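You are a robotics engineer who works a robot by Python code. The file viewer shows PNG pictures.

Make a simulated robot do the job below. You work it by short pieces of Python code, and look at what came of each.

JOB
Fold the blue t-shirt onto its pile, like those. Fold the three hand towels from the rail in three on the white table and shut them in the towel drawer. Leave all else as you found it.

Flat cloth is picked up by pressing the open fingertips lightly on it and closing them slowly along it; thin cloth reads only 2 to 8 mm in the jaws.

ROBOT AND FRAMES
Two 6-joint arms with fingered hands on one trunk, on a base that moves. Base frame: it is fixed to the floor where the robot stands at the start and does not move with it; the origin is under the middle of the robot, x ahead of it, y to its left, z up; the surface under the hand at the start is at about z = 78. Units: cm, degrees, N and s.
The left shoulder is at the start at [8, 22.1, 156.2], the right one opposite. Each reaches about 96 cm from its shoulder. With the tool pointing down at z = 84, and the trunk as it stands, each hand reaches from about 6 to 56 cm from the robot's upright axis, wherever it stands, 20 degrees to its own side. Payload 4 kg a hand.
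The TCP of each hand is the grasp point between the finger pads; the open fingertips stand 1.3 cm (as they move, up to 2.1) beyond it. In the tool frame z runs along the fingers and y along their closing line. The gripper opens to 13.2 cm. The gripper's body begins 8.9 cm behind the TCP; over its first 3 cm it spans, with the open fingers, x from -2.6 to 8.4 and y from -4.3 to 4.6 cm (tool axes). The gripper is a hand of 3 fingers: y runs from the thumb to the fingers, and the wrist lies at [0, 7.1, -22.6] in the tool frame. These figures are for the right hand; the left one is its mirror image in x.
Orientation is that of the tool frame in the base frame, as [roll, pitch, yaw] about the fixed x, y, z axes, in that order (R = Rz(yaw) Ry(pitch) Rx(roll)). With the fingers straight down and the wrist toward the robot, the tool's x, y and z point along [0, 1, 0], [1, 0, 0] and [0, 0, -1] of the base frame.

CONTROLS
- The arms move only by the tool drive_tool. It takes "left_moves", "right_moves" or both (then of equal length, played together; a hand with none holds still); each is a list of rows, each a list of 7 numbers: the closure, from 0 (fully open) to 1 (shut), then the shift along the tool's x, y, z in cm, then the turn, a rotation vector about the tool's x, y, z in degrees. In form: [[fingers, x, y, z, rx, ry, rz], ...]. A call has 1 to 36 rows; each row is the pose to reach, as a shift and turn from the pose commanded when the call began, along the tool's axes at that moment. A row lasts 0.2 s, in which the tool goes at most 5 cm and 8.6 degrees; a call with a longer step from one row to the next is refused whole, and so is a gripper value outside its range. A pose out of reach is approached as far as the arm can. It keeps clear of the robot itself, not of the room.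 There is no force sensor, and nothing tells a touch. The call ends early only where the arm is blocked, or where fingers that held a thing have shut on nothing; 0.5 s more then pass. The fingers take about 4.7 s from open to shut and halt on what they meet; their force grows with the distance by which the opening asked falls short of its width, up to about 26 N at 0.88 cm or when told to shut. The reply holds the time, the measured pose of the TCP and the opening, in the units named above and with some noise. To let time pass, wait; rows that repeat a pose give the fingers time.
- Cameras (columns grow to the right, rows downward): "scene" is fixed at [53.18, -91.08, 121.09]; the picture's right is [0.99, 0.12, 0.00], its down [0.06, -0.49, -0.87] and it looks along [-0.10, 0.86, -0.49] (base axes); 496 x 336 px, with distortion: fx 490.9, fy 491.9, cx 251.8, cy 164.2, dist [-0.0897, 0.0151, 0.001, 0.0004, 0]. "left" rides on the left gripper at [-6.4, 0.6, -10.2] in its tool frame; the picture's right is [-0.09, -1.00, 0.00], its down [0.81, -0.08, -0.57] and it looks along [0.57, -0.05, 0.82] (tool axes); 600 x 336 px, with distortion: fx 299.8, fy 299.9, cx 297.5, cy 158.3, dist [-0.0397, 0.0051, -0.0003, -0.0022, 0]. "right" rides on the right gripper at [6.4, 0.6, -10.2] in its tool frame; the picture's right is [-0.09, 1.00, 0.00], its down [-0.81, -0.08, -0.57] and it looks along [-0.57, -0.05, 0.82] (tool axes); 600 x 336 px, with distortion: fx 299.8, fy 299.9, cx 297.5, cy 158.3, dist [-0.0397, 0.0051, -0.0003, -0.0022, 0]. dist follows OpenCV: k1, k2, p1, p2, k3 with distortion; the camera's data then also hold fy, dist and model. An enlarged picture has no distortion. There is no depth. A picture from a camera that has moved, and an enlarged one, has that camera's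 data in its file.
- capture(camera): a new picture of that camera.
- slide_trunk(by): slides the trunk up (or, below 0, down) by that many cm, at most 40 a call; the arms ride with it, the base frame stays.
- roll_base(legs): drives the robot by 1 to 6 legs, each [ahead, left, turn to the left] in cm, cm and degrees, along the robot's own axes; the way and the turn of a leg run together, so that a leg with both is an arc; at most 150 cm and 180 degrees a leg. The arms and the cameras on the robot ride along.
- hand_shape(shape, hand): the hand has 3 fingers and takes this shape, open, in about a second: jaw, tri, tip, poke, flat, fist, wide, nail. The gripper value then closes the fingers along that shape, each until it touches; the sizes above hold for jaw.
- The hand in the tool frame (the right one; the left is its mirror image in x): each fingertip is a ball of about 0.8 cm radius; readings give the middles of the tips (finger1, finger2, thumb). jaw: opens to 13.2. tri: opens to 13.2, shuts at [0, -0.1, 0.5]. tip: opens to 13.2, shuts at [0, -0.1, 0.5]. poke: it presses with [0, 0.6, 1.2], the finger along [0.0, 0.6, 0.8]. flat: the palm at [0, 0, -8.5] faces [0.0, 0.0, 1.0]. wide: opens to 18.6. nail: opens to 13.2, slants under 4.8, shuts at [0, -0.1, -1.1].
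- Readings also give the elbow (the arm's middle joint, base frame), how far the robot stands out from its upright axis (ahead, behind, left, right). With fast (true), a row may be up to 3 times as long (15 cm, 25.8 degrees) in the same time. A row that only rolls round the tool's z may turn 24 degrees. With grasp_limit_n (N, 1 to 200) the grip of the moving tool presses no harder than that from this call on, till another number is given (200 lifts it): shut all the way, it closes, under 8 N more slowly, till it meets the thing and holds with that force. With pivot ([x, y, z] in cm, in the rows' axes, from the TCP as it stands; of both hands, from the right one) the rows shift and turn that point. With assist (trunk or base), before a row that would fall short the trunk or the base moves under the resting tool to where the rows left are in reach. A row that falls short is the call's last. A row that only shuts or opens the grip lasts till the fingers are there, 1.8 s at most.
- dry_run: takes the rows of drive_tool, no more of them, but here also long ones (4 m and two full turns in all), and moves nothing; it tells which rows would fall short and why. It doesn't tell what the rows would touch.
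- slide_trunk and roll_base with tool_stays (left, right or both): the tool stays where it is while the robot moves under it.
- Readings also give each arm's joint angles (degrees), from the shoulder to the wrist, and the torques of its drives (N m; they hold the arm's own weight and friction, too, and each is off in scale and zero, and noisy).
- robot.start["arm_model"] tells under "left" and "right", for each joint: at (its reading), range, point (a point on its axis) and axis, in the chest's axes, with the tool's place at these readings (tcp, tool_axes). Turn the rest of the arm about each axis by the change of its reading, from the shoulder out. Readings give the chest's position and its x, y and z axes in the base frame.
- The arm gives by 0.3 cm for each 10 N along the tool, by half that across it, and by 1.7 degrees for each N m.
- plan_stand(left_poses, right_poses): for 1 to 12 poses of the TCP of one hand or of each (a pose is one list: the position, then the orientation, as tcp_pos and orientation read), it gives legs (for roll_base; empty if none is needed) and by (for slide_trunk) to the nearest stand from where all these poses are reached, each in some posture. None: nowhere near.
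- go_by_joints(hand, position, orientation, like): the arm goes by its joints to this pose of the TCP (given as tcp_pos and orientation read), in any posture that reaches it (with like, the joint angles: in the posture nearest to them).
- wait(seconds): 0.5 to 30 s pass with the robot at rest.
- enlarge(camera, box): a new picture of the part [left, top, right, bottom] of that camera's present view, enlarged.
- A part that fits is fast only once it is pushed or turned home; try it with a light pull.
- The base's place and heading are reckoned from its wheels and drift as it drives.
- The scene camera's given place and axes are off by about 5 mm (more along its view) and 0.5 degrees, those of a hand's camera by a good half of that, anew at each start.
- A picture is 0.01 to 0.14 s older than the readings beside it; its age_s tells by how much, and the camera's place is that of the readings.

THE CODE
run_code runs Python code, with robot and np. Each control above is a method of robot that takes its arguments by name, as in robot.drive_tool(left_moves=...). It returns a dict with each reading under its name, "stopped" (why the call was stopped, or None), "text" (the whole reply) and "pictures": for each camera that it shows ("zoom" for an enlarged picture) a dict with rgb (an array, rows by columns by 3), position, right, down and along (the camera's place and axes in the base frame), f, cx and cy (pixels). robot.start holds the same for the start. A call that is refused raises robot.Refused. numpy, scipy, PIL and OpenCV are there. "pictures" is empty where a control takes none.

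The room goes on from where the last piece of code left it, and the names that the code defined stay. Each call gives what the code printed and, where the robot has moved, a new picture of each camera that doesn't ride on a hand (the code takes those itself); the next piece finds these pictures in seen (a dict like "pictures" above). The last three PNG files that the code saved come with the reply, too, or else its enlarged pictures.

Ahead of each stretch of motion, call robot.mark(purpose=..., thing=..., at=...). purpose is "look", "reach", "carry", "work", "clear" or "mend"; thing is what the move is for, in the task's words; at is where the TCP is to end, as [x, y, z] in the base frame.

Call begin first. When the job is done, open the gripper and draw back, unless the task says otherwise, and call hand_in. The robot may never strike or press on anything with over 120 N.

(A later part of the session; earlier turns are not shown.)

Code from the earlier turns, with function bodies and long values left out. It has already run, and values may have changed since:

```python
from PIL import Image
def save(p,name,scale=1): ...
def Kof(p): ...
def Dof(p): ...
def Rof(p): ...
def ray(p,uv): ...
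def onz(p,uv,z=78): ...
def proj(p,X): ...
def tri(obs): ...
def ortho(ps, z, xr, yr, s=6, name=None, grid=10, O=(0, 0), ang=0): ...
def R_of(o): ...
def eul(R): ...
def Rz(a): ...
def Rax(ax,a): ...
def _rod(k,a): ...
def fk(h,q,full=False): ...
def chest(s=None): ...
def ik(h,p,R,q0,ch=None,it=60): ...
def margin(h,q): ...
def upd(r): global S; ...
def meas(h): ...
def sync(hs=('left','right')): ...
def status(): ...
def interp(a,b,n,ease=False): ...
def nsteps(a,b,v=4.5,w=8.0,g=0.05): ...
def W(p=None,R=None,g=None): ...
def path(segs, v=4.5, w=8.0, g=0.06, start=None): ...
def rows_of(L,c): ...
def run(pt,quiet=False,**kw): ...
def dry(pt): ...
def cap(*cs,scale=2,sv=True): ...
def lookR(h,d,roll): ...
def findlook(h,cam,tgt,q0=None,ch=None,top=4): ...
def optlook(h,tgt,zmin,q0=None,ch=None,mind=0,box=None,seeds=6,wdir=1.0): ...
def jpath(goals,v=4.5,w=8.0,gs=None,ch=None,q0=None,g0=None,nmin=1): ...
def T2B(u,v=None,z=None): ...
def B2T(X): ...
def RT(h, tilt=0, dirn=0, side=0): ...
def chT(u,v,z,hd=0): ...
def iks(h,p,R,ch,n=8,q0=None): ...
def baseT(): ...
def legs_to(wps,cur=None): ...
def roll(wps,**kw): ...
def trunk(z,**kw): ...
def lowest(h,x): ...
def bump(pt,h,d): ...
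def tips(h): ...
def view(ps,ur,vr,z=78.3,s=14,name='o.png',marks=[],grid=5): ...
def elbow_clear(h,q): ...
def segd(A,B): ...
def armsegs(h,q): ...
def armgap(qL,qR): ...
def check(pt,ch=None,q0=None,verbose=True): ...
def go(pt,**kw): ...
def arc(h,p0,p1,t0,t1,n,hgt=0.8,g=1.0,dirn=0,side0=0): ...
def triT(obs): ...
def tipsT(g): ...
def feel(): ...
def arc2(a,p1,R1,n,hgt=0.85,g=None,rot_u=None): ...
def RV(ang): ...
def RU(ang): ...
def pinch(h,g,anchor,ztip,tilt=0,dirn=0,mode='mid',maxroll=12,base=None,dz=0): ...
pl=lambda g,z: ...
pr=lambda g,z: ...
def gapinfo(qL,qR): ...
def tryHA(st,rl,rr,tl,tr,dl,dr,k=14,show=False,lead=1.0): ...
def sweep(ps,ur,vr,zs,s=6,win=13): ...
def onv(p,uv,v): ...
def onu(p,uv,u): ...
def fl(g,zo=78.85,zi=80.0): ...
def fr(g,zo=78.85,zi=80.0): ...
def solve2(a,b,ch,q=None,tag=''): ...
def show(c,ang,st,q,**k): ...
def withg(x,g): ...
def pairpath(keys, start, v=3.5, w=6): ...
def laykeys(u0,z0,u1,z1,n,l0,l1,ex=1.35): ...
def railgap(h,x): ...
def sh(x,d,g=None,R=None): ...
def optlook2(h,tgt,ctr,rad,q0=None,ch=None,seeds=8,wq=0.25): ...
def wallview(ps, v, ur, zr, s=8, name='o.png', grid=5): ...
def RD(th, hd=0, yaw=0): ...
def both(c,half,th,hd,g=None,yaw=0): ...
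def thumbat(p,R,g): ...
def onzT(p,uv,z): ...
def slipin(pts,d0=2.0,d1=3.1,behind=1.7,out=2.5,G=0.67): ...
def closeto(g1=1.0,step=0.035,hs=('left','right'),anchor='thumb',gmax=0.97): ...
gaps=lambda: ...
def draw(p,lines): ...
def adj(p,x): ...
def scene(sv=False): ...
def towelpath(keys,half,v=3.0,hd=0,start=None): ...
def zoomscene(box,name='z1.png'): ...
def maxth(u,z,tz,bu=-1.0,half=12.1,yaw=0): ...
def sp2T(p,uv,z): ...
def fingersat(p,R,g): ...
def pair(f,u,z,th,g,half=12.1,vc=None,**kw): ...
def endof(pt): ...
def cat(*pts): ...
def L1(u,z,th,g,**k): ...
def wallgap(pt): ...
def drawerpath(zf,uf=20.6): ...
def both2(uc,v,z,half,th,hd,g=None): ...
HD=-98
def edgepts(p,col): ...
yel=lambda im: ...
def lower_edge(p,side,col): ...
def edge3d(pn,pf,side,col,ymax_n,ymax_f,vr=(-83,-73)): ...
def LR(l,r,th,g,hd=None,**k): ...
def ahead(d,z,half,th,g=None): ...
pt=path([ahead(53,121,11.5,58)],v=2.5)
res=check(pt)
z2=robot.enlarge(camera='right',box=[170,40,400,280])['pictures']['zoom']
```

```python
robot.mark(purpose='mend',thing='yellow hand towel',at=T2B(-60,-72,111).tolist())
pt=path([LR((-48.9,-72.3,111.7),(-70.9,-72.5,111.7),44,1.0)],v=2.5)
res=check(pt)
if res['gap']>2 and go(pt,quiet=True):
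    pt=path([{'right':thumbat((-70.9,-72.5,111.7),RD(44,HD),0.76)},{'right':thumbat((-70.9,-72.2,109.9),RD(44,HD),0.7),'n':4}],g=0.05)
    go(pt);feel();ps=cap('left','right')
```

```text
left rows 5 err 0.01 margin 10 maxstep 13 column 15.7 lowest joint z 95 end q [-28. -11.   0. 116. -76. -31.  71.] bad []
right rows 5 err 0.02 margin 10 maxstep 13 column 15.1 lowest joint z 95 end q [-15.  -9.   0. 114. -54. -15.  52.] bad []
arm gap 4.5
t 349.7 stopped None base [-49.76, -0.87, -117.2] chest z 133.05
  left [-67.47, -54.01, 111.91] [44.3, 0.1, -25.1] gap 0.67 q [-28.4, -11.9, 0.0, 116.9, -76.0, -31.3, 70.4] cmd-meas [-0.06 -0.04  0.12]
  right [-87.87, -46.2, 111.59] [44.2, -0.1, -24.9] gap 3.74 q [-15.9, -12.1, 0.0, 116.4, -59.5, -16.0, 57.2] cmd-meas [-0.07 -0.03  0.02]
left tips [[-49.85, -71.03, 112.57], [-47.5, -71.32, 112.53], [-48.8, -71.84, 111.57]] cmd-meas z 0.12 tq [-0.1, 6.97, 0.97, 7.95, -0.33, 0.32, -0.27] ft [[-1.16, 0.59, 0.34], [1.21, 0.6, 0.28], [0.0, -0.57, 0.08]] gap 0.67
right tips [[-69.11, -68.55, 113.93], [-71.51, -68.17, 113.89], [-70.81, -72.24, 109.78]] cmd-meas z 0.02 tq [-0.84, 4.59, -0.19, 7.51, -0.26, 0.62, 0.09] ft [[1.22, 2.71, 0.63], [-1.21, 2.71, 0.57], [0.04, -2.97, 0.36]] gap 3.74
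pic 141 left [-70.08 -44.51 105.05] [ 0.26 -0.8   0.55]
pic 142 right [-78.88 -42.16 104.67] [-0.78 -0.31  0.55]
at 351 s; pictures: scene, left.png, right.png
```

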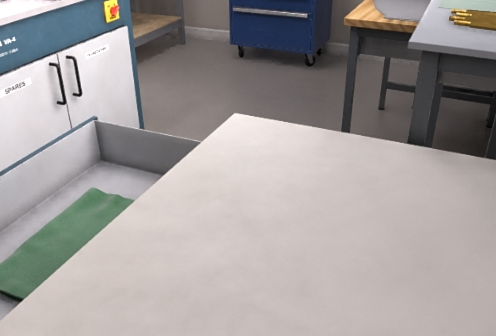

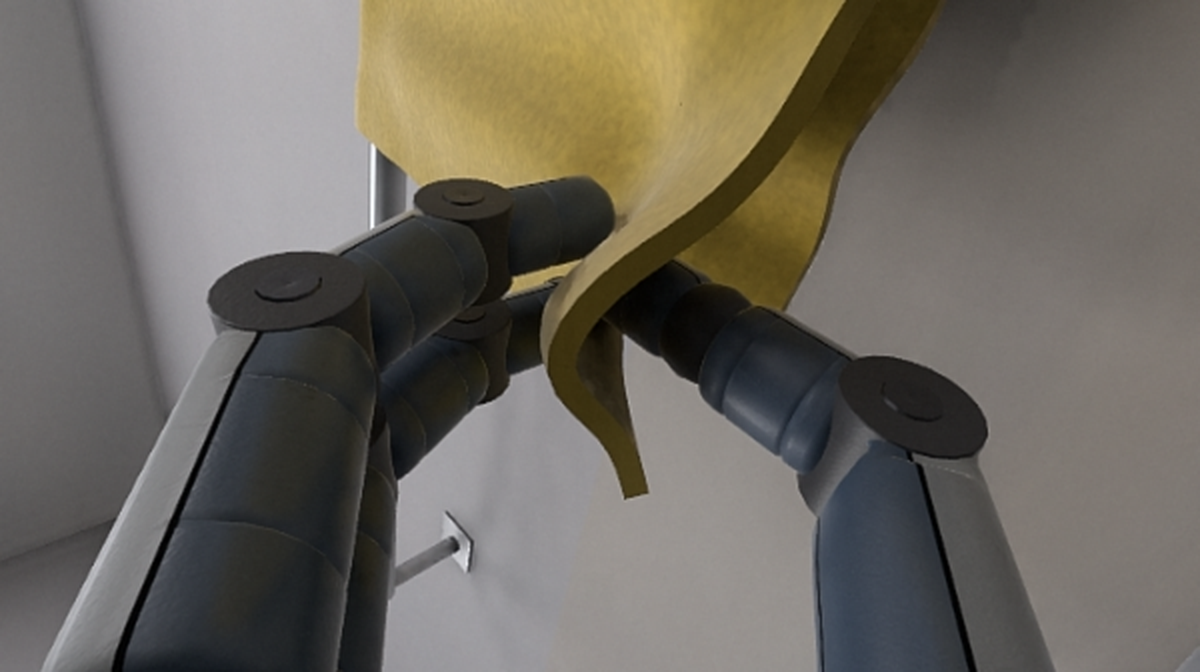

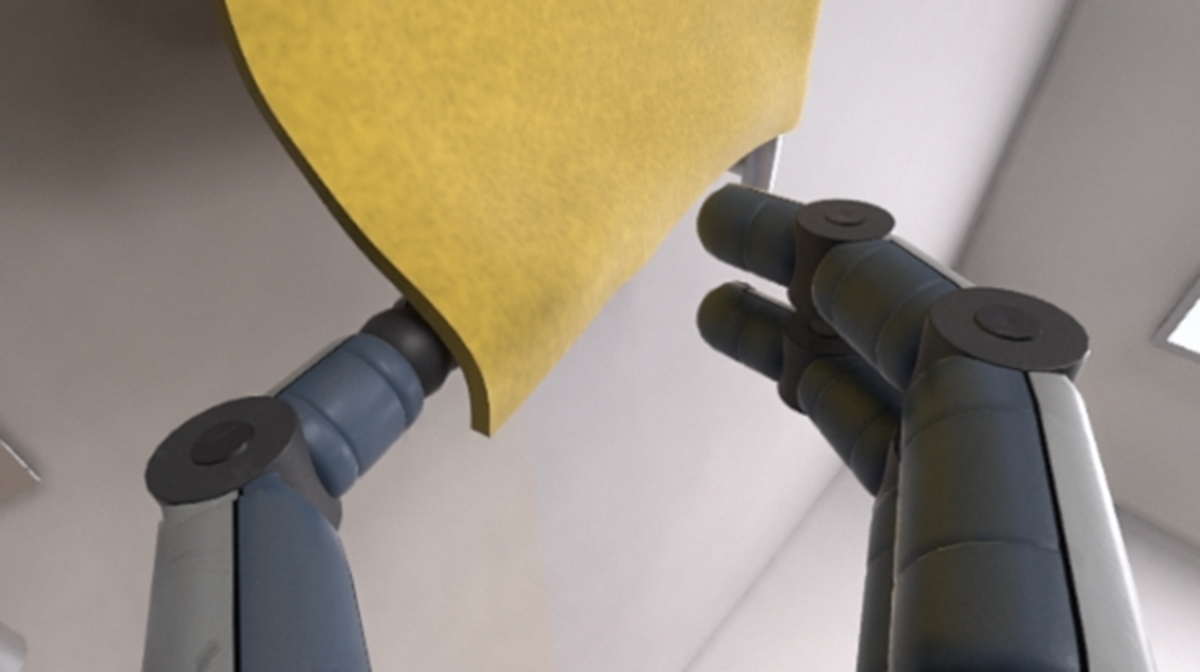

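```python
im=draw(ps[1],[([(-73.4,-78.6,110.2),(-60,-78.6,110.2)],(255,0,0)),([(-73.4,-78.6,109.2),(-60,-78.6,109.2)],(0,0,255))])
Image.fromarray(im).resize((1200,672)).save('a.png')
im=draw(ps[0],[([(-46.5,-78.8,110.2),(-60,-78.8,110.2)],(255,0,0)),([(-46.5,-78.8,109.2),(-60,-78.8,109.2)],(0,0,255))])
Image.fromarray(im).resize((1200,672)).save('b.png')
z2=robot.enlarge(camera='right',box=[90,0,330,230])['pictures']['zoom'];save(z2,'z2.png',2)
```

```text
at 352 s; pictures: a.png, b.png, z2.png
```

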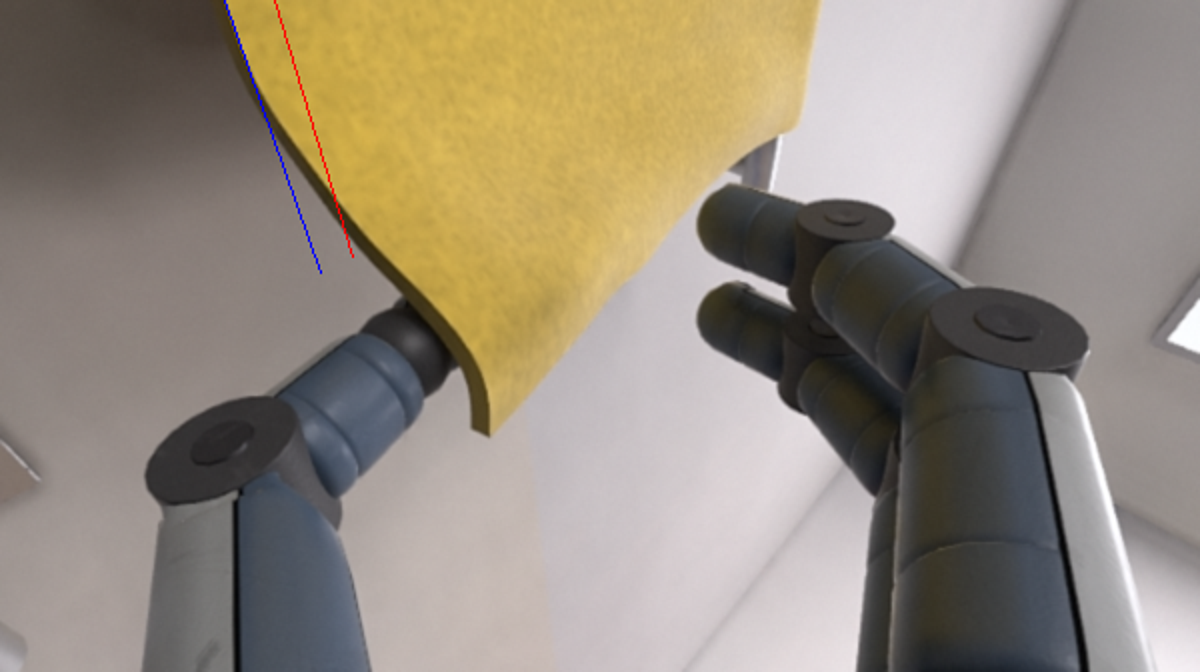

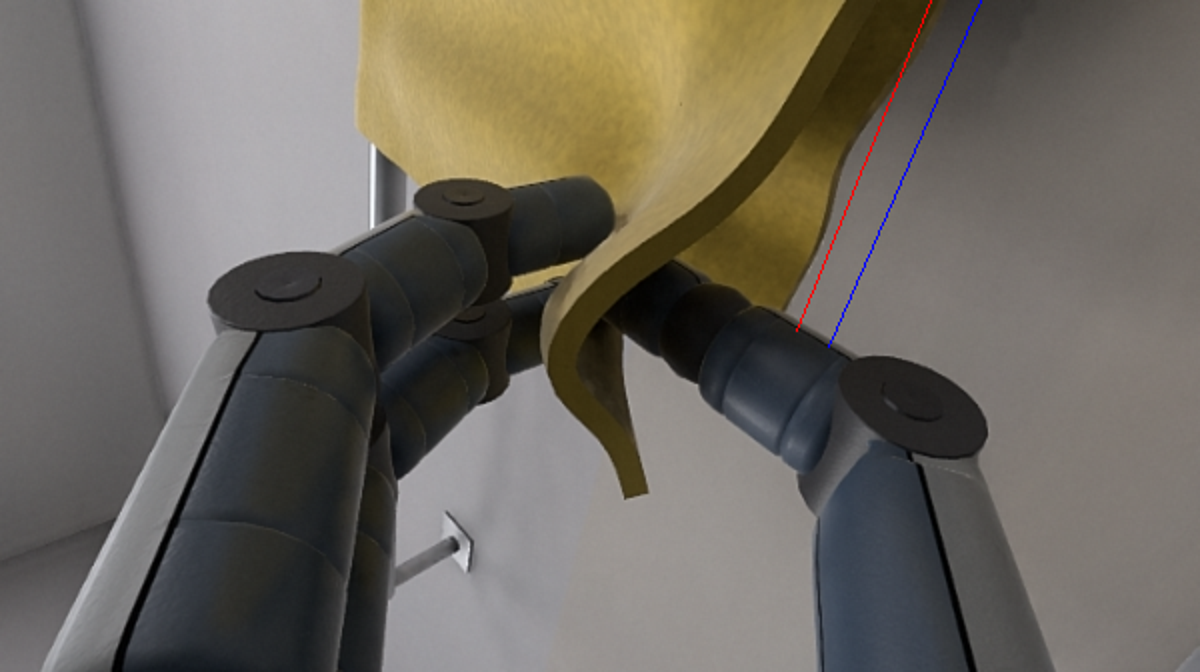

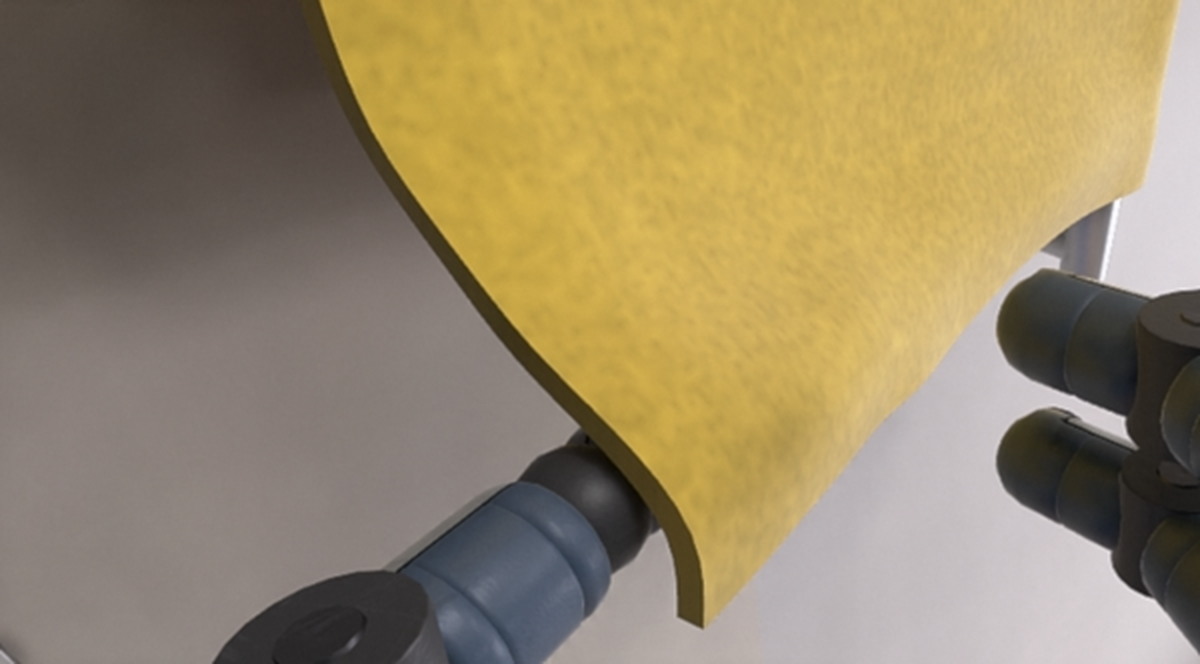

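```python
pt=path([{'right':thumbat((-70.9,-72.4,111.5),RD(44,HD),0.78),'n':3},{'right':thumbat((-70.9,-72.4,111.6),RD(44,HD),1.0)},{'right':thumbat((-70.9,-72.4,111.6),RD(44,HD),1.0),'n':2}],g=0.035)
go(pt);feel();ps=cap('right')
```

```text
t 354.4 stopped None base [-49.76, -0.87, -117.2] chest z 133.05
  left [-67.47, -54.01, 111.9] [44.4, 0.1, -25.1] gap 0.67 q [-28.4, -11.9, 0.0, 116.9, -76.0, -31.3, 70.4] cmd-meas [-0.06 -0.04  0.13]
  right [-88.54, -47.72, 111.93] [44.1, -0.1, -24.9] gap 0.66 q [-15.2, -9.5, 0.0, 114.7, -55.8, -15.9, 53.5] cmd-meas [-0.06  0.01  0.  ]
left tips [[-49.85, -71.03, 112.56], [-47.5, -71.32, 112.52], [-48.8, -71.83, 111.56]] cmd-meas z 0.13 tq [0.19, 6.83, 0.65, 8.22, -0.39, 0.3, -0.33] ft [[-1.16, 0.59, 0.34], [1.21, 0.6, 0.28], [0.0, -0.57, 0.08]] gap 0.67
right tips [[-69.51, -71.36, 112.7], [-71.89, -71.02, 112.66], [-70.87, -71.99, 111.65]] cmd-meas z 0.00 tq [-0.23, 6.21, 0.37, 7.54, -0.11, 0.62, 0.04] ft [[1.18, 0.77, 0.33], [-1.23, 0.75, 0.29], [-0.09, -0.54, 0.14]] gap 0.66
pic 143 right [-79.58 -43.68 105.01] [-0.78 -0.31  0.55]
at 355 s; pictures: scene, right.png
```

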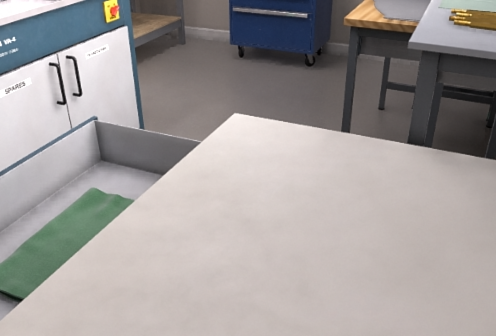

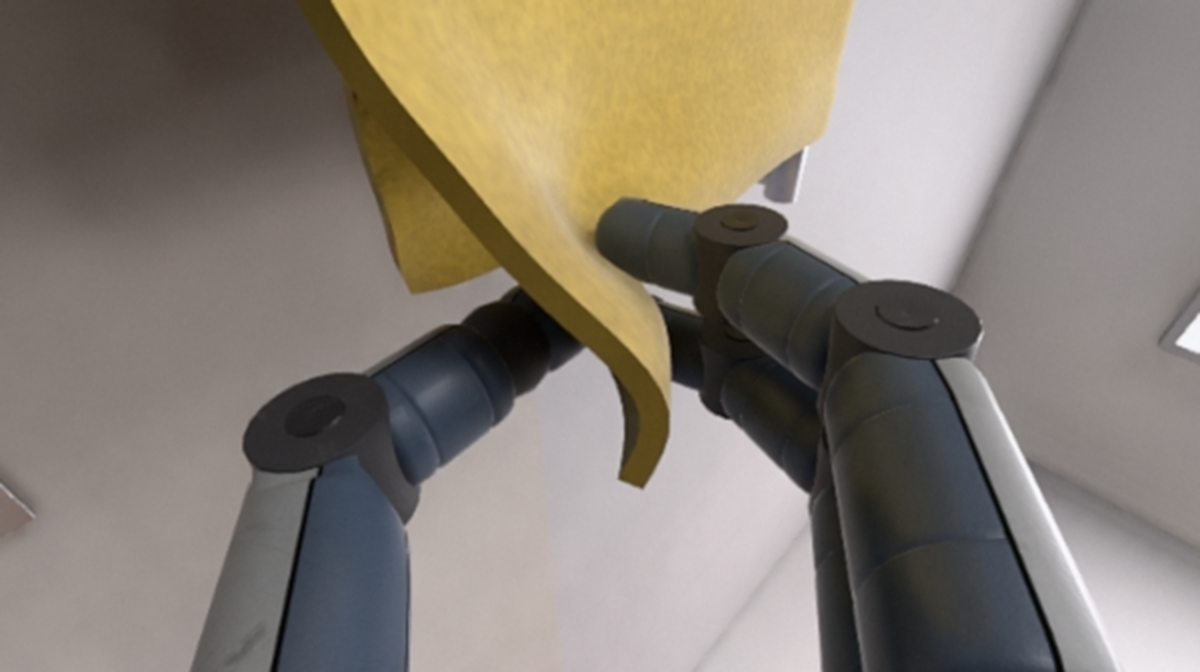

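```python
robot.mark(purpose='carry',thing='yellow hand towel',at=T2B(-34,-38,146).tolist())
pt=path([ahead(53,121,11.6,58)],v=2.5)
res=check(pt)
r=go(pt) if res['gap']>2 else None
if r and not r['stopped']:
    trunk(158)
    roll([(-39,-1,-97),(-32,17,-92)])
    print(gaps());ps=cap('left','right')
```

```text
left rows 5 err 0.00 margin 5 maxstep 12 column 15.7 lowest joint z 96 end q [-25. -11.   0. 142. -31. -54.  23.] bad []
right rows 5 err 0.01 margin 5 maxstep 14 column 15.0 lowest joint z 96 end q [-25. -12.   0. 142. -31. -54.  23.] bad []
arm gap 4.6
t 356.3 stopped None base [-49.76, -0.87, -117.2] chest z 133.04
  left [-63.64, -53.33, 120.83] [58.0, -0.1, -26.9] gap 0.67 q [-25.5, -12.0, 0.0, 142.5, -32.1, -53.9, 23.9] cmd-meas [-0.03  0.02  0.17]
  right [-84.24, -42.71, 120.88] [57.9, 0.2, -27.2] gap 0.66 q [-25.7, -12.0, 0.0, 142.6, -32.2, -53.9, 24.0] cmd-meas [-0.06  0.    0.12]
t 359.9 stopped None base [-49.76, -0.87, -117.2] chest z 157.92
  left [-63.57, -53.28, 145.74] [57.9, -0.1, -26.9] gap 0.67 q [-25.5, -12.1, 0.0, 142.6, -32.1, -53.9, 24.0] cmd-meas [0. 0. 0.]
  right [-84.25, -42.74, 145.79] [57.8, 0.2, -27.2] gap 0.66 q [-25.7, -12.0, 0.0, 142.5, -32.3, -53.8, 24.0] cmd-meas [0. 0. 0.]
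legs [[-15.5, 6.1, 3.2], [-18.5, 5.6, 5.0]]
t 362.9 stopped None base [-26.29, 25.09, -108.9] chest z 157.91
  left [-32.5, -28.95, 145.68] [58.1, -0.2, -18.8] gap 0.67 q [-25.4, -12.0, 0.0, 142.7, -32.0, -54.0, 23.8] cmd-meas [0. 0. 0.]
  right [-54.45, -21.35, 145.75] [58.2, 0.0, -19.1] gap 0.66 q [-25.8, -11.8, 0.0, 142.8, -32.0, -54.4, 23.8] cmd-meas [0. 0. 0.]
baseT [-32.48  16.31 -91.9 ]
(0.67, 0.66)
pic 144 left [-35.39 -18.08 140.93] [ 0.31 -0.87  0.39]
pic 145 right [-45.25 -14.71 140.96] [-0.78 -0.5   0.39]
at 364 s; pictures: scene, left.png, right.png
```

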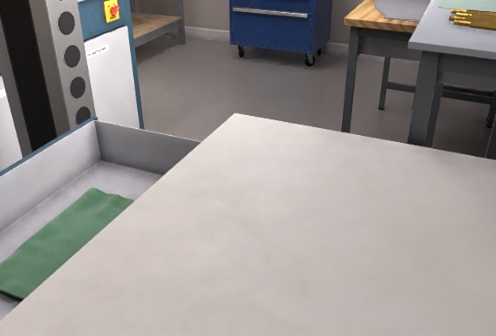

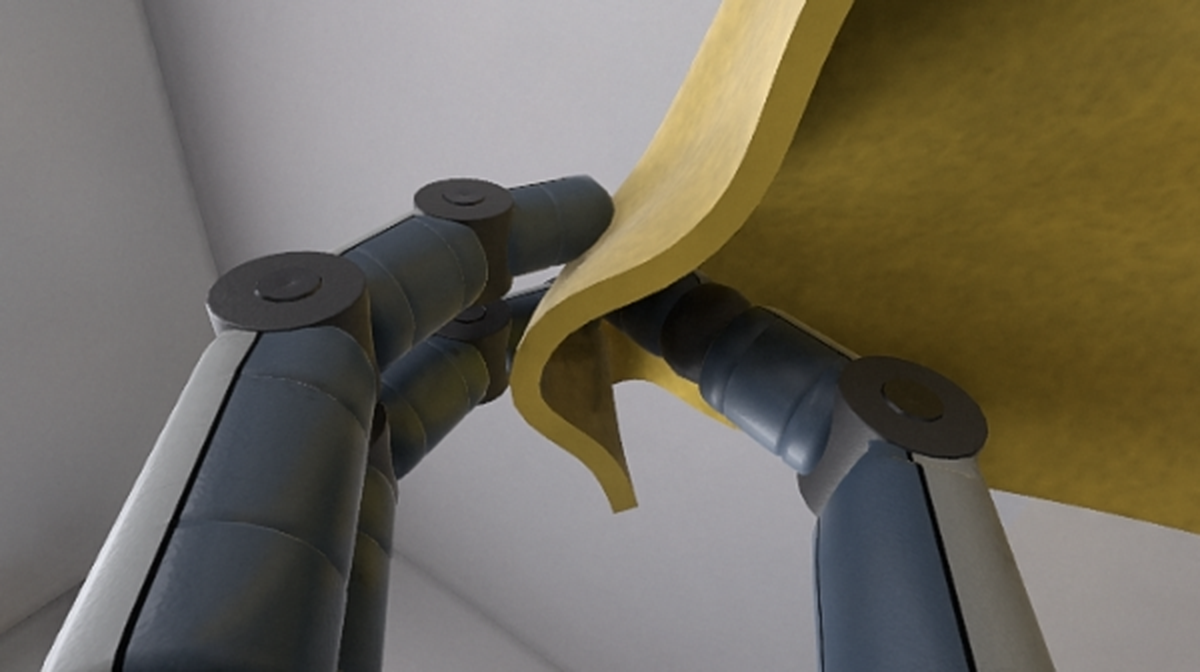

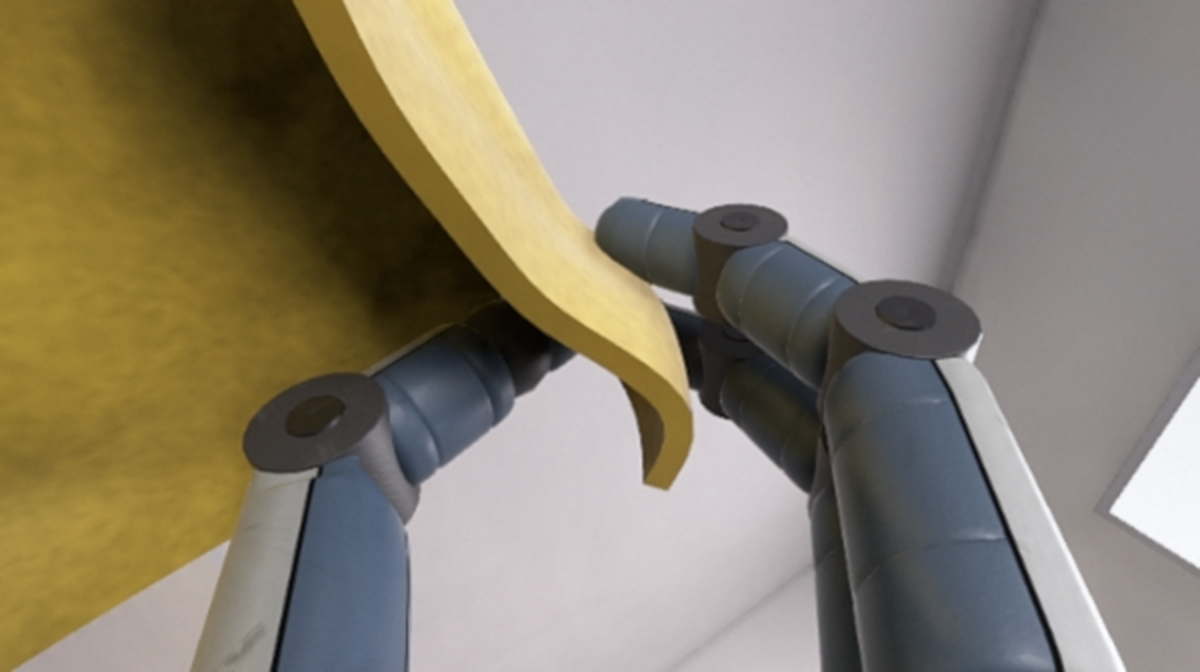

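```python
robot.mark(purpose='carry',thing='yellow hand towel',at=T2B(63,-21.4,97).tolist())
r=roll([(-11,-21.4,0)])
VC=-21.4;H=11.7
pt=towelpath([(34,VC,134,70),(29.5,VC,124.5,78),(30,VC,118.3,84)],H,v=2.8)
res=check(pt)
if res['gap']>2 and not r['stopped']:
    go(pt);sp=scene(sv=True)
```

```text
legs [[46.9, -12.0, 91.9]]
t 368.6 stopped None base [-16.23, -16.69, -17.3] chest z 157.92
  left [37.25, -21.37, 145.87] [57.9, -0.1, 72.7] gap 0.62 q [-25.5, -12.1, 0.0, 142.7, -32.0, -54.0, 23.8] cmd-meas [0. 0. 0.]
  right [30.25, -43.51, 145.96] [58.0, 0.1, 72.4] gap 0.65 q [-25.8, -11.9, 0.0, 142.8, -32.1, -54.4, 23.8] cmd-meas [0. 0. 0.]
baseT [-10.64 -20.71  -0.3 ]
left rows 13 err 0.00 margin 4 maxstep 4 column 15.5 lowest joint z 121 end q [-47. -37.   0. 129. -47. -58.  61.] bad []
right rows 13 err 0.00 margin 4 maxstep 4 column 15.1 lowest joint z 121 end q [-43. -38.   0. 129. -44. -53.  58.] bad []
arm gap 5.4
t 373.1 stopped None base [-16.23, -16.7, -17.3] chest z 157.92
  left [25.91, -18.09, 118.29] [84.0, -0.1, 73.0] gap 0.62 q [-47.7, -37.3, 0.0, 128.9, -47.0, -57.6, 61.8] cmd-meas [-0.06  0.04  0.01]
  right [19.13, -40.49, 118.27] [84.0, 0.2, 72.9] gap 0.65 q [-44.7, -38.0, 0.0, 129.1, -45.5, -54.5, 59.1] cmd-meas [-0.12  0.07  0.03]
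at 374 s; pictures: scene, scene.png
```

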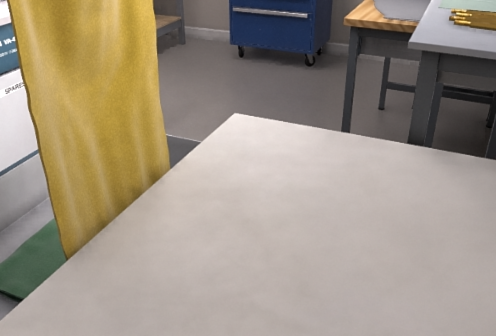

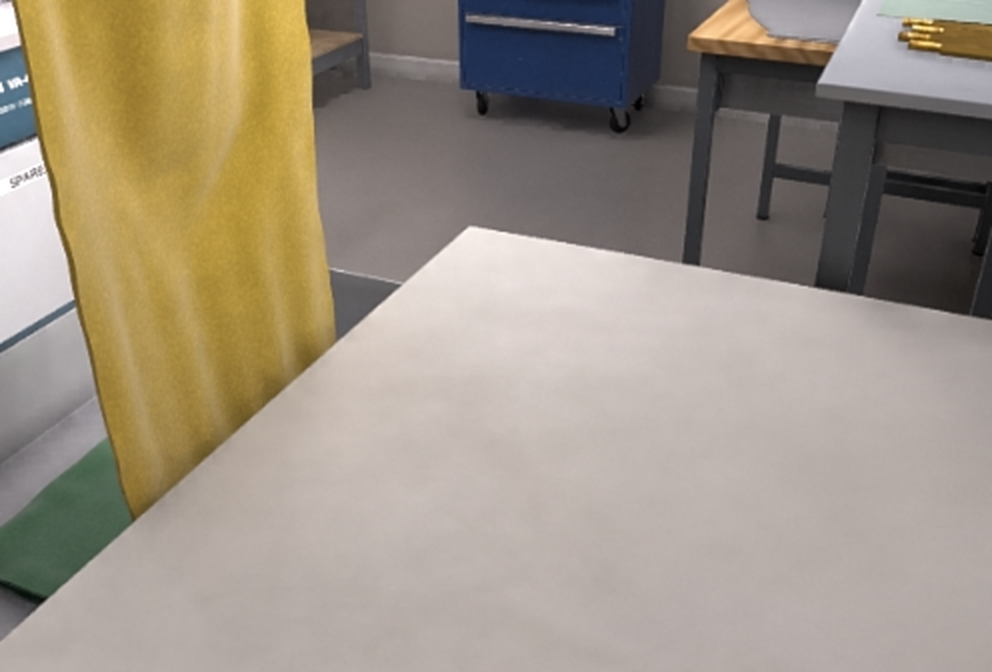

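```python
pt=towelpath([(38,VC,117.3,95),(45,VC,112.5,108),(51,VC,103.5,126),(52,VC,98,138)],H,v=2.8)
res=check(pt)
if res['gap']>2 and go(pt):
    b=baseT();roll([(-1.0,b[1]-0.05,b[2])])
    feel();sp=scene(sv=True);view([sp],(20,80),(-50,10),78.3,14,'o.png')
    im=draw(sp,[([B2T(t)+[0,0,-0.8],B2T(t)+[0,0,0.8]],(255,0,0)) for h in ['left','right'] for t in tips(h)])
    Image.fromarray(im).resize((1488,1008),Image.LANCZOS).save('a.png')
```

```text
left rows 13 err 0.01 margin 18 maxstep 12 column 15.0 lowest joint z 120 end q [-13.  13.   0.  78.  -1. -90.  14.] bad []
right rows 13 err 0.01 margin 18 maxstep 13 column 14.4 lowest joint z 119 end q [-12.  14.   0.  78.  -0. -89.  12.] bad []
arm gap 5.6
t 378.3 stopped None base [-16.23, -16.7, -17.3] chest z 157.92
  left [47.0, -24.59, 97.99] [138.0, 0.1, 73.0] gap 0.64 q [-13.2, 12.5, 0.0, 79.7, -0.4, -90.0, 13.7] cmd-meas [-0.11  0.11  0.01]
  right [40.22, -46.94, 97.91] [138.0, -0.1, 73.1] gap 0.65 q [-12.7, 12.8, 0.0, 79.1, -0.4, -89.8, 12.2] cmd-meas [-0.17  0.08  0.09]
legs [[9.6, 0.0, 0.0]]
t 380.6 stopped None base [-8.0, -19.3, -17.1] chest z 157.92
  left [55.99, -27.28, 98.01] [137.9, 0.1, 73.1] gap 0.64 q [-13.2, 12.7, 0.0, 79.3, -0.4, -89.9, 13.7] cmd-meas [0. 0. 0.]
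  right [49.21, -49.59, 97.98] [137.9, -0.1, 73.1] gap 0.65 q [-12.7, 12.9, 0.0, 78.9, -0.4, -89.8, 12.2] cmd-meas [0. 0. 0.]
baseT [ -2.01 -20.8   -0.1 ]
left tips [[62.06, -10.89, 98.24], [62.15, -8.51, 98.2], [61.24, -9.72, 97.61]] cmd-meas z 0.00 tq [0.75, 15.76, 0.55, 7.41, 0.17, 0.47, -0.32] ft [[-1.17, 0.55, 0.19], [1.21, 0.6, 0.28], [0.0, -0.48, 0.11]] gap 0.64
right tips [[62.17, -31.83, 98.09], [62.2, -34.28, 98.33], [61.25, -33.13, 97.51]] cmd-meas z 0.00 tq [0.22, 12.72, 0.12, 7.23, 0.03, 0.27, 0.07] ft [[1.2, 0.53, 0.33], [-1.24, 0.71, 0.17], [-0.09, -0.54, 0.14]] gap 0.65
at 381 s; pictures: scene, scene.png, o.png, a.png
```

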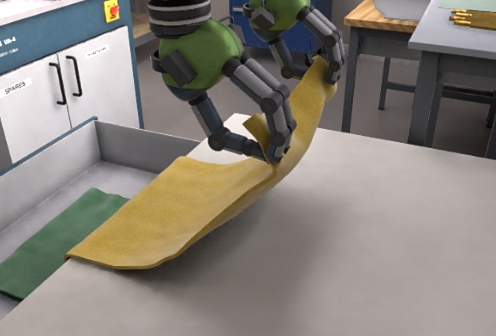

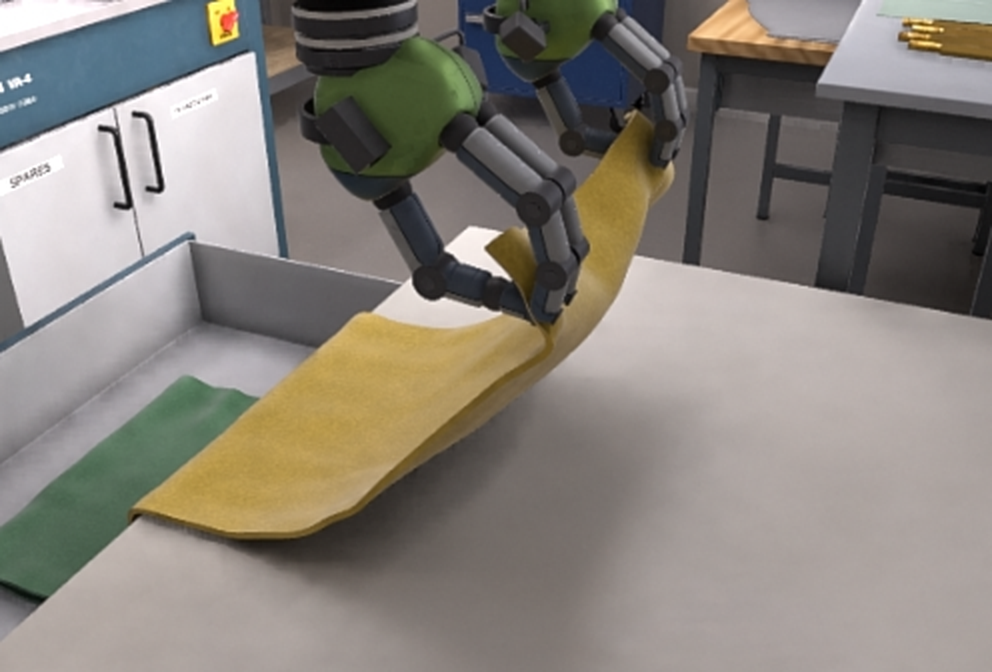

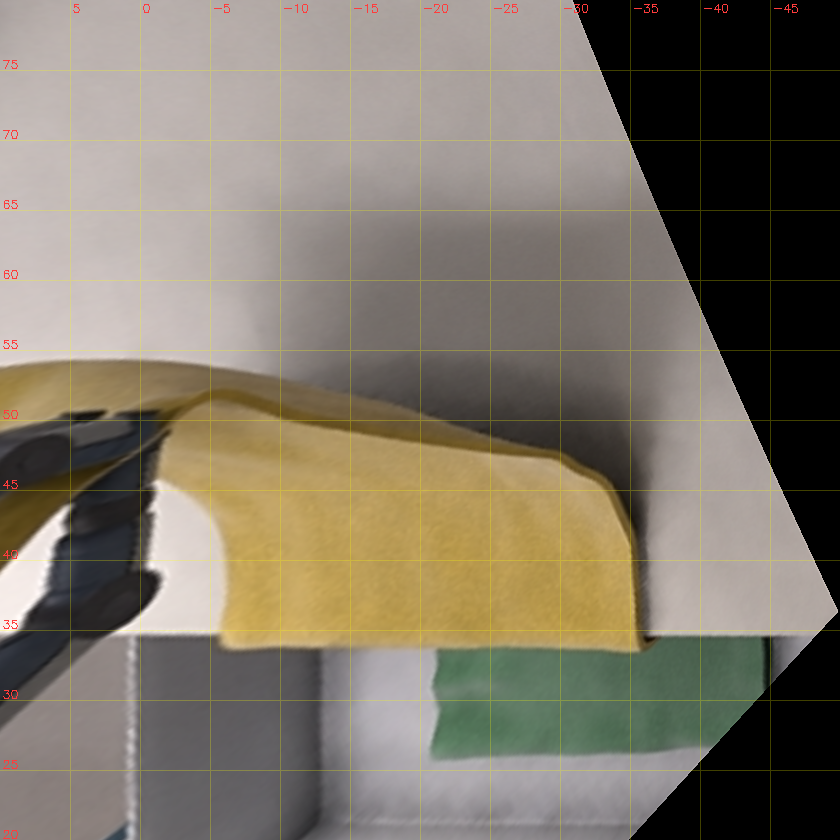

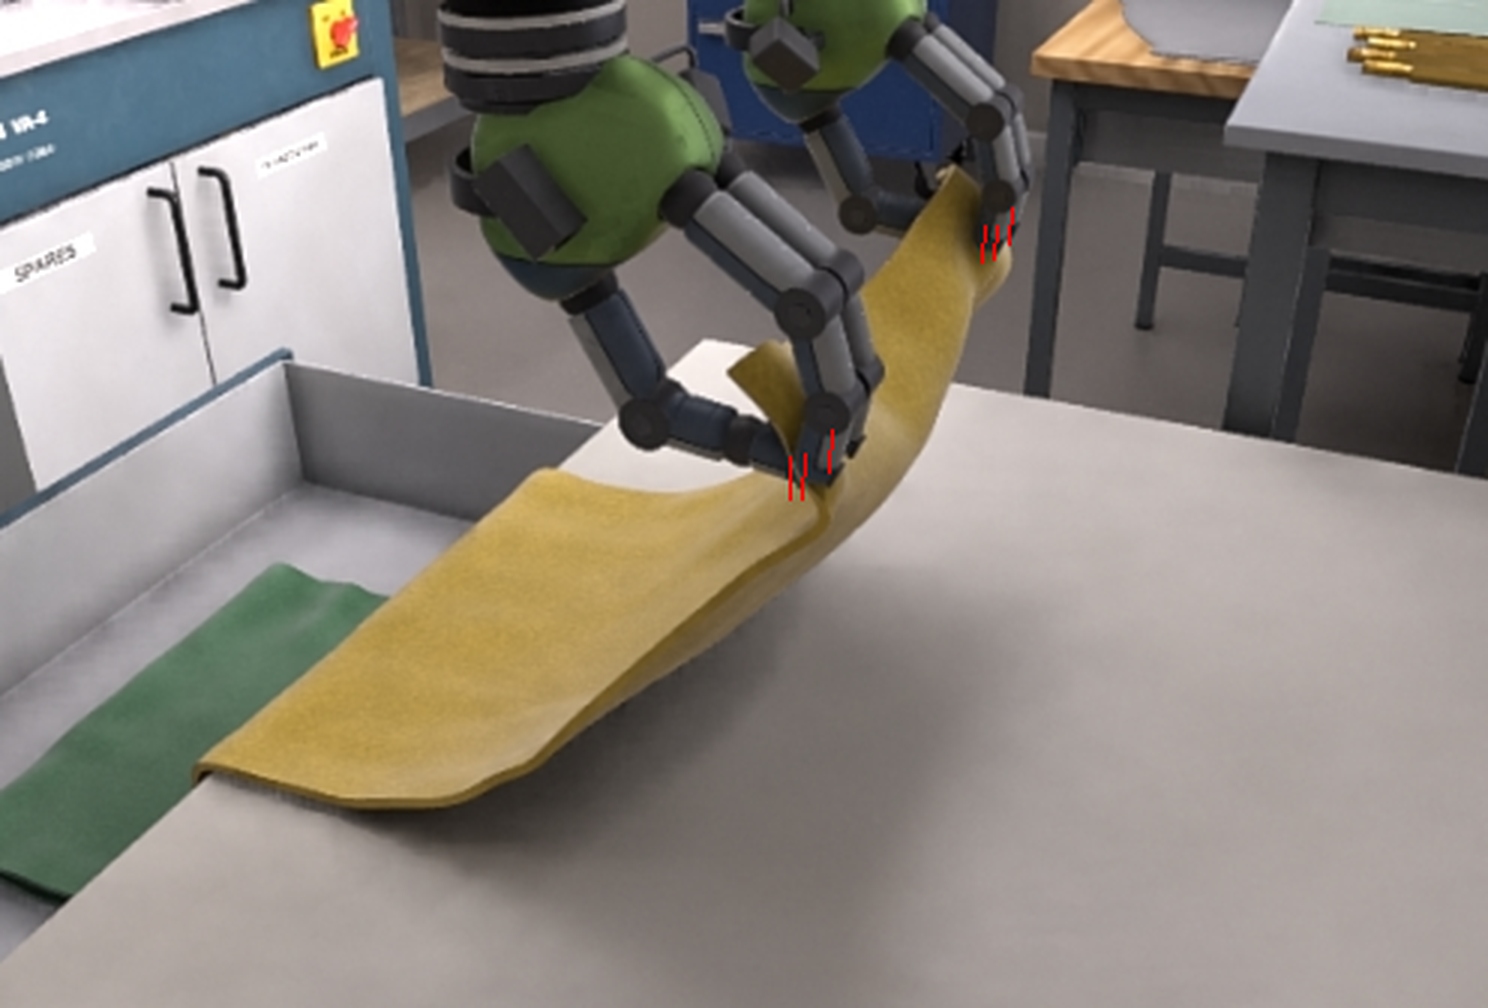

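```python
px=[(205,768),(250,783),(350,801),(450,798),(525,768),(600,703),(700,622),(790,548),(826,520),(818,485),(790,440),(730,372)]
for v in (-35.3,-35.8):
    X=np.array([np.array(onv(sp,np.array(q)/3,v)).reshape(3) for q in px]);print(X[:,[0,2]].round(1).tolist(),'len',np.linalg.norm(np.diff(X,axis=0),axis=1).sum())
```

```text
[[33.4, 77.5], [36.1, 77.6], [41.8, 78.6], [47.2, 80.7], [51.1, 83.6], [54.7, 87.9], [58.9, 92.6], [62.2, 96.3], [63.4, 97.6], [63.1, 98.8], [62.1, 100.2], [60.2, 102.1]] len 43.3872115143994
[[34.0, 78.1], [36.6, 78.2], [42.3, 79.1], [47.6, 81.2], [51.4, 84.1], [55.0, 88.3], [59.1, 93.0], [62.4, 96.6], [63.5, 97.9], [63.3, 99.1], [62.3, 100.5], [60.4, 102.4]] len 42.797268853230015
at 381 s; pictures: none, as the robot has not moved
```

```python
kn=np.array(onv(sp,np.array((645,420))/3,-33.9)).reshape(3);kn[1]=-33.1
p,R=meas('right')[:2];print('knuckle in tool',R.T@(T2B(kn)-p))
robot.mark(purpose='work',thing='yellow hand towel',at=T2B(51.5,VC,80.8).tolist())
pt=towelpath([(63.7,VC,98,139)],H,v=1.5)
go(pt,quiet=True)
sp=scene();Image.fromarray(sp['rgb']).resize((1488,1008),Image.LANCZOS).save('a.png')
trunk(148.5)
pt=towelpath([(60.0,VC,86.6,138),(56.0,VC,84,136),(52.6,VC,81.3,133)],H,v=2.0)
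res=check(pt)
go(pt);feel()
sp=scene(sv=True);view([sp],(25,75),(-45,5),78.8,16,'o.png')
```

```text
knuckle in tool [-0.05 -3.1  -4.27]
t 384.6 stopped None base [-7.98, -19.3, -17.1] chest z 148.56
  left [58.16, -27.94, 88.58] [139.2, 0.0, 73.1] gap 0.64 q [-12.5, 16.9, 0.0, 73.9, -0.2, -89.8, 13.0] cmd-meas [0. 0. 0.]
  right [51.31, -50.29, 88.58] [139.2, -0.2, 73.1] gap 0.65 q [-12.0, 17.0, 0.0, 73.7, -0.1, -89.8, 11.5] cmd-meas [0. 0. 0.]
left rows 9 err 0.02 margin 26 maxstep 3 column 17.3 lowest joint z 102 end q [-17.  -1.   0.  82.  -2. -74.  18.] bad []
right rows 9 err 0.02 margin 26 maxstep 3 column 17.1 lowest joint z 102 end q [-16.  -1.   0.  82.  -2. -74.  16.] bad []
arm gap 5.6
t 387.8 stopped None base [-7.98, -19.3, -17.1] chest z 148.56
  left [47.4, -24.6, 81.25] [133.0, -0.1, 72.7] gap 0.64 q [-17.2, -1.9, 0.0, 83.0, -2.2, -74.3, 17.7] cmd-meas [ 0.07 -0.05  0.05]
  right [40.56, -47.07, 81.27] [132.9, 0.2, 73.1] gap 0.65 q [-16.5, -1.8, 0.0, 82.9, -2.3, -74.2, 16.5] cmd-meas [0.06 0.04 0.03]
left tips [[53.03, -10.84, 81.52], [53.14, -8.46, 81.5], [52.27, -9.66, 80.82]] cmd-meas z 0.05 tq [0.14, 8.33, 0.67, 7.73, 0.0, 0.28, -0.19] ft [[-1.17, 0.55, 0.19], [1.21, 0.6, 0.28], [0.0, -0.48, 0.11]] gap 0.64
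right tips [[53.15, -31.95, 81.43], [53.16, -34.39, 81.68], [52.28, -33.25, 80.78]] cmd-meas z 0.03 tq [-0.11, 6.82, 0.1, 7.34, -0.05, 0.2, 0.07] ft [[1.2, 0.53, 0.33], [-1.24, 0.71, 0.17], [-0.09, -0.54, 0.14]] gap 0.65
at 388 s; pictures: scene, a.png, scene.png, o.png
```

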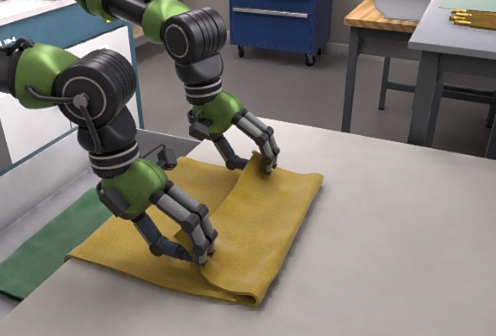

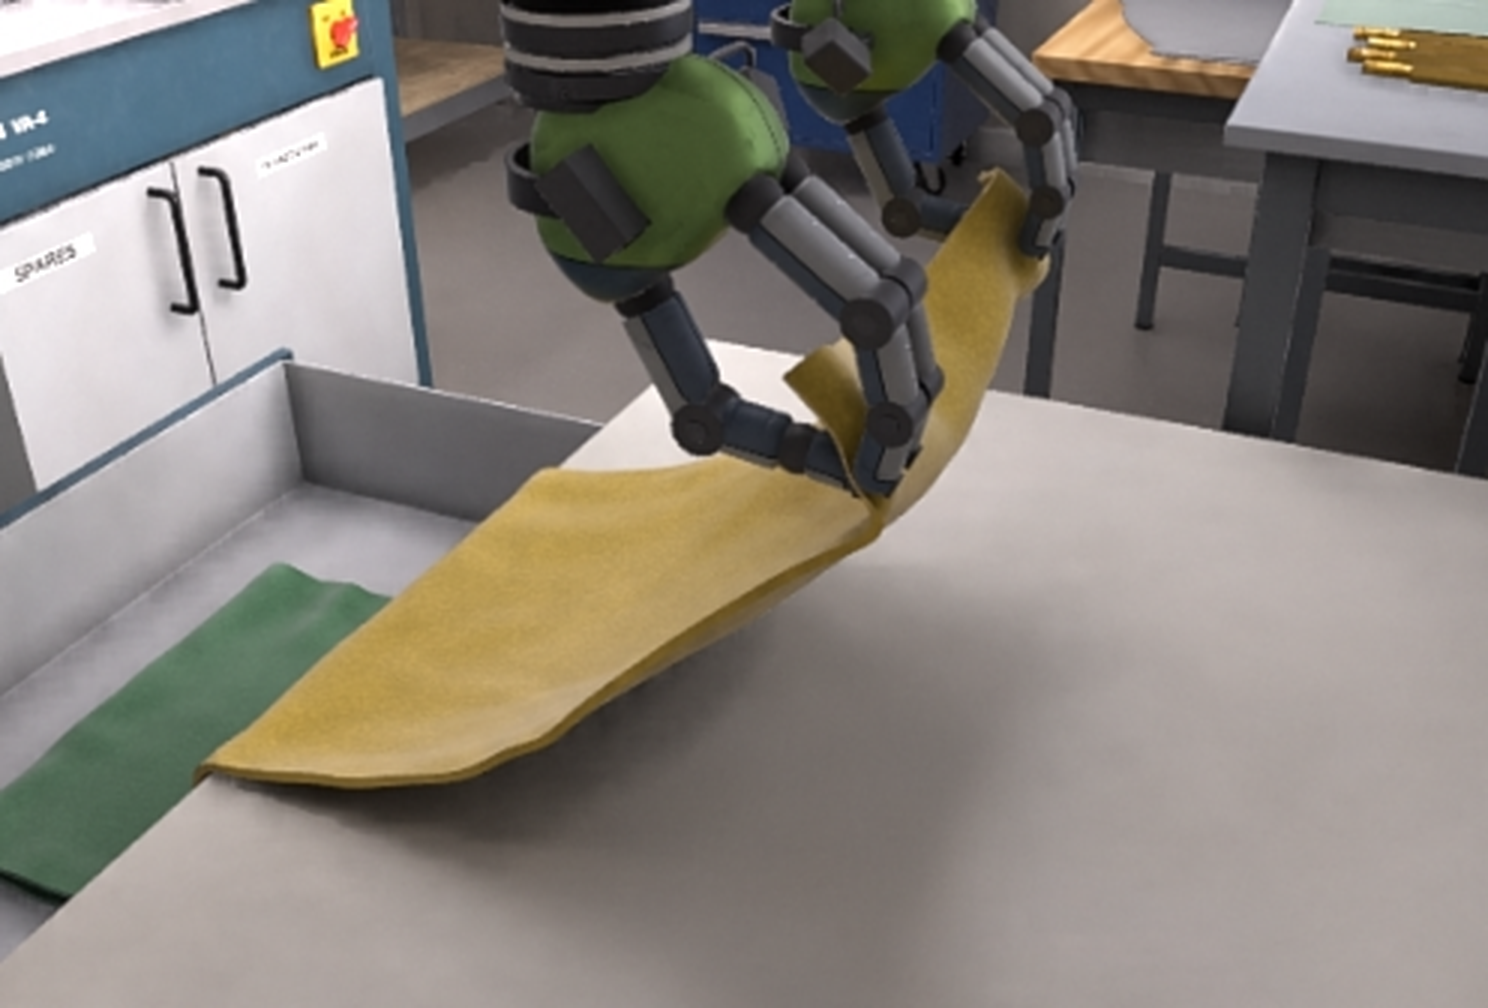

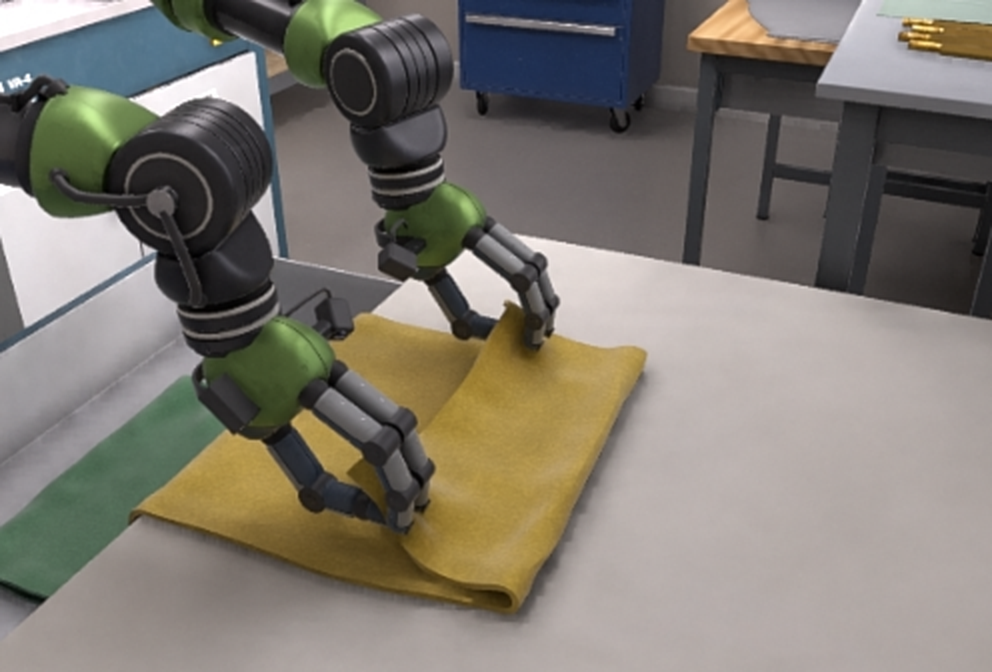

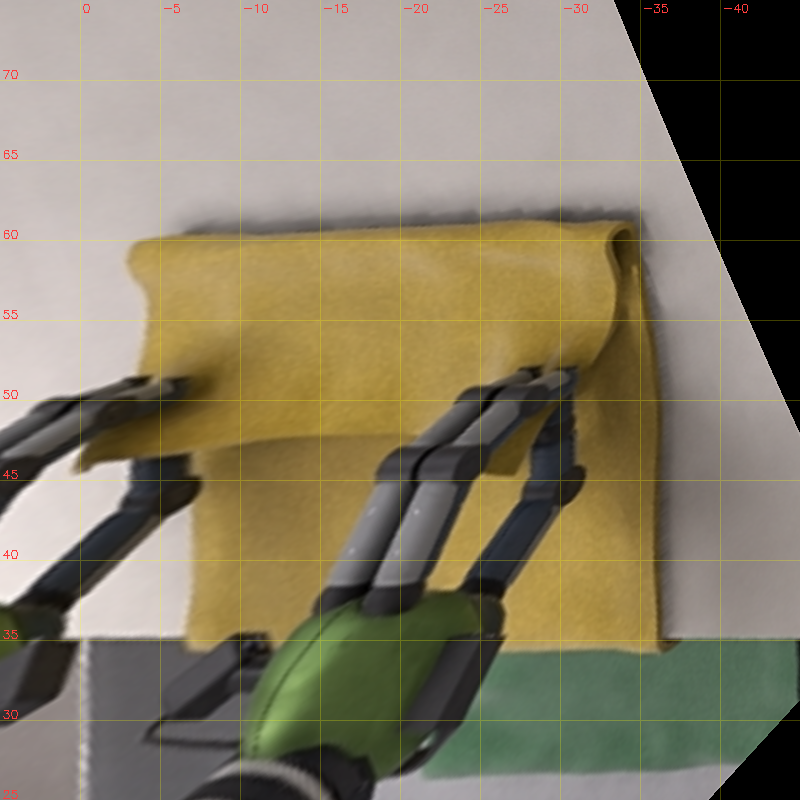

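```python
VC=-21.6
def tcp2(ul,ur,z,th,half,g=None,vc=None):
    vc=VC if vc is None else vc
    return {'left':[T2B(ul,vc+half,z),RD(th),g],'right':[T2B(ur,vc-half,z),RD(th),g]}
pt=path([tcp2(49.5,49.9,81.9,133,H),tcp2(46.3,46.9,80.8,133,H)],v=1.5)
go(pt);feel()
sp=scene(sv=True);view([sp],(25,75),(-45,5),78.8,16,'o.png');ps=cap('left','right',sv=False)
```

```text
t 389.7 stopped None base [-7.98, -19.3, -17.1] chest z 148.56
  left [41.36, -22.92, 80.79] [132.9, -0.1, 72.7] gap 0.64 q [-21.1, -10.5, 0.0, 90.6, -2.7, -73.5, 21.8] cmd-meas [ 0.02 -0.08  0.01]
  right [35.04, -45.55, 80.75] [132.9, 0.3, 73.0] gap 0.65 q [-19.2, -9.9, 0.0, 90.0, -2.6, -73.4, 19.3] cmd-meas [ 0.07 -0.01  0.05]
left tips [[46.76, -11.0, 81.06], [46.87, -8.62, 81.04], [46.01, -9.82, 80.36]] cmd-meas z 0.01 tq [-0.21, 5.5, 0.7, 7.13, 0.01, 0.33, -0.23] ft [[-1.17, 0.55, 0.19], [1.21, 0.6, 0.28], [0.0, -0.48, 0.11]] gap 0.64
right tips [[47.43, -32.11, 80.91], [47.43, -34.55, 81.16], [46.56, -33.41, 80.26]] cmd-meas z 0.05 tq [-0.7, 3.96, 0.24, 7.59, -0.1, 0.25, 0.11] ft [[1.2, 0.53, 0.33], [-1.24, 0.71, 0.17], [-0.09, -0.54, 0.14]] gap 0.65
pic 146 left [ 32.73 -26.98  88.13] [ 0.71  0.38 -0.6 ]
pic 147 right [ 30.18 -37.39  88.05] [ 0.37 -0.71 -0.59]
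at 390 s; pictures: scene, scene.png, o.png
```

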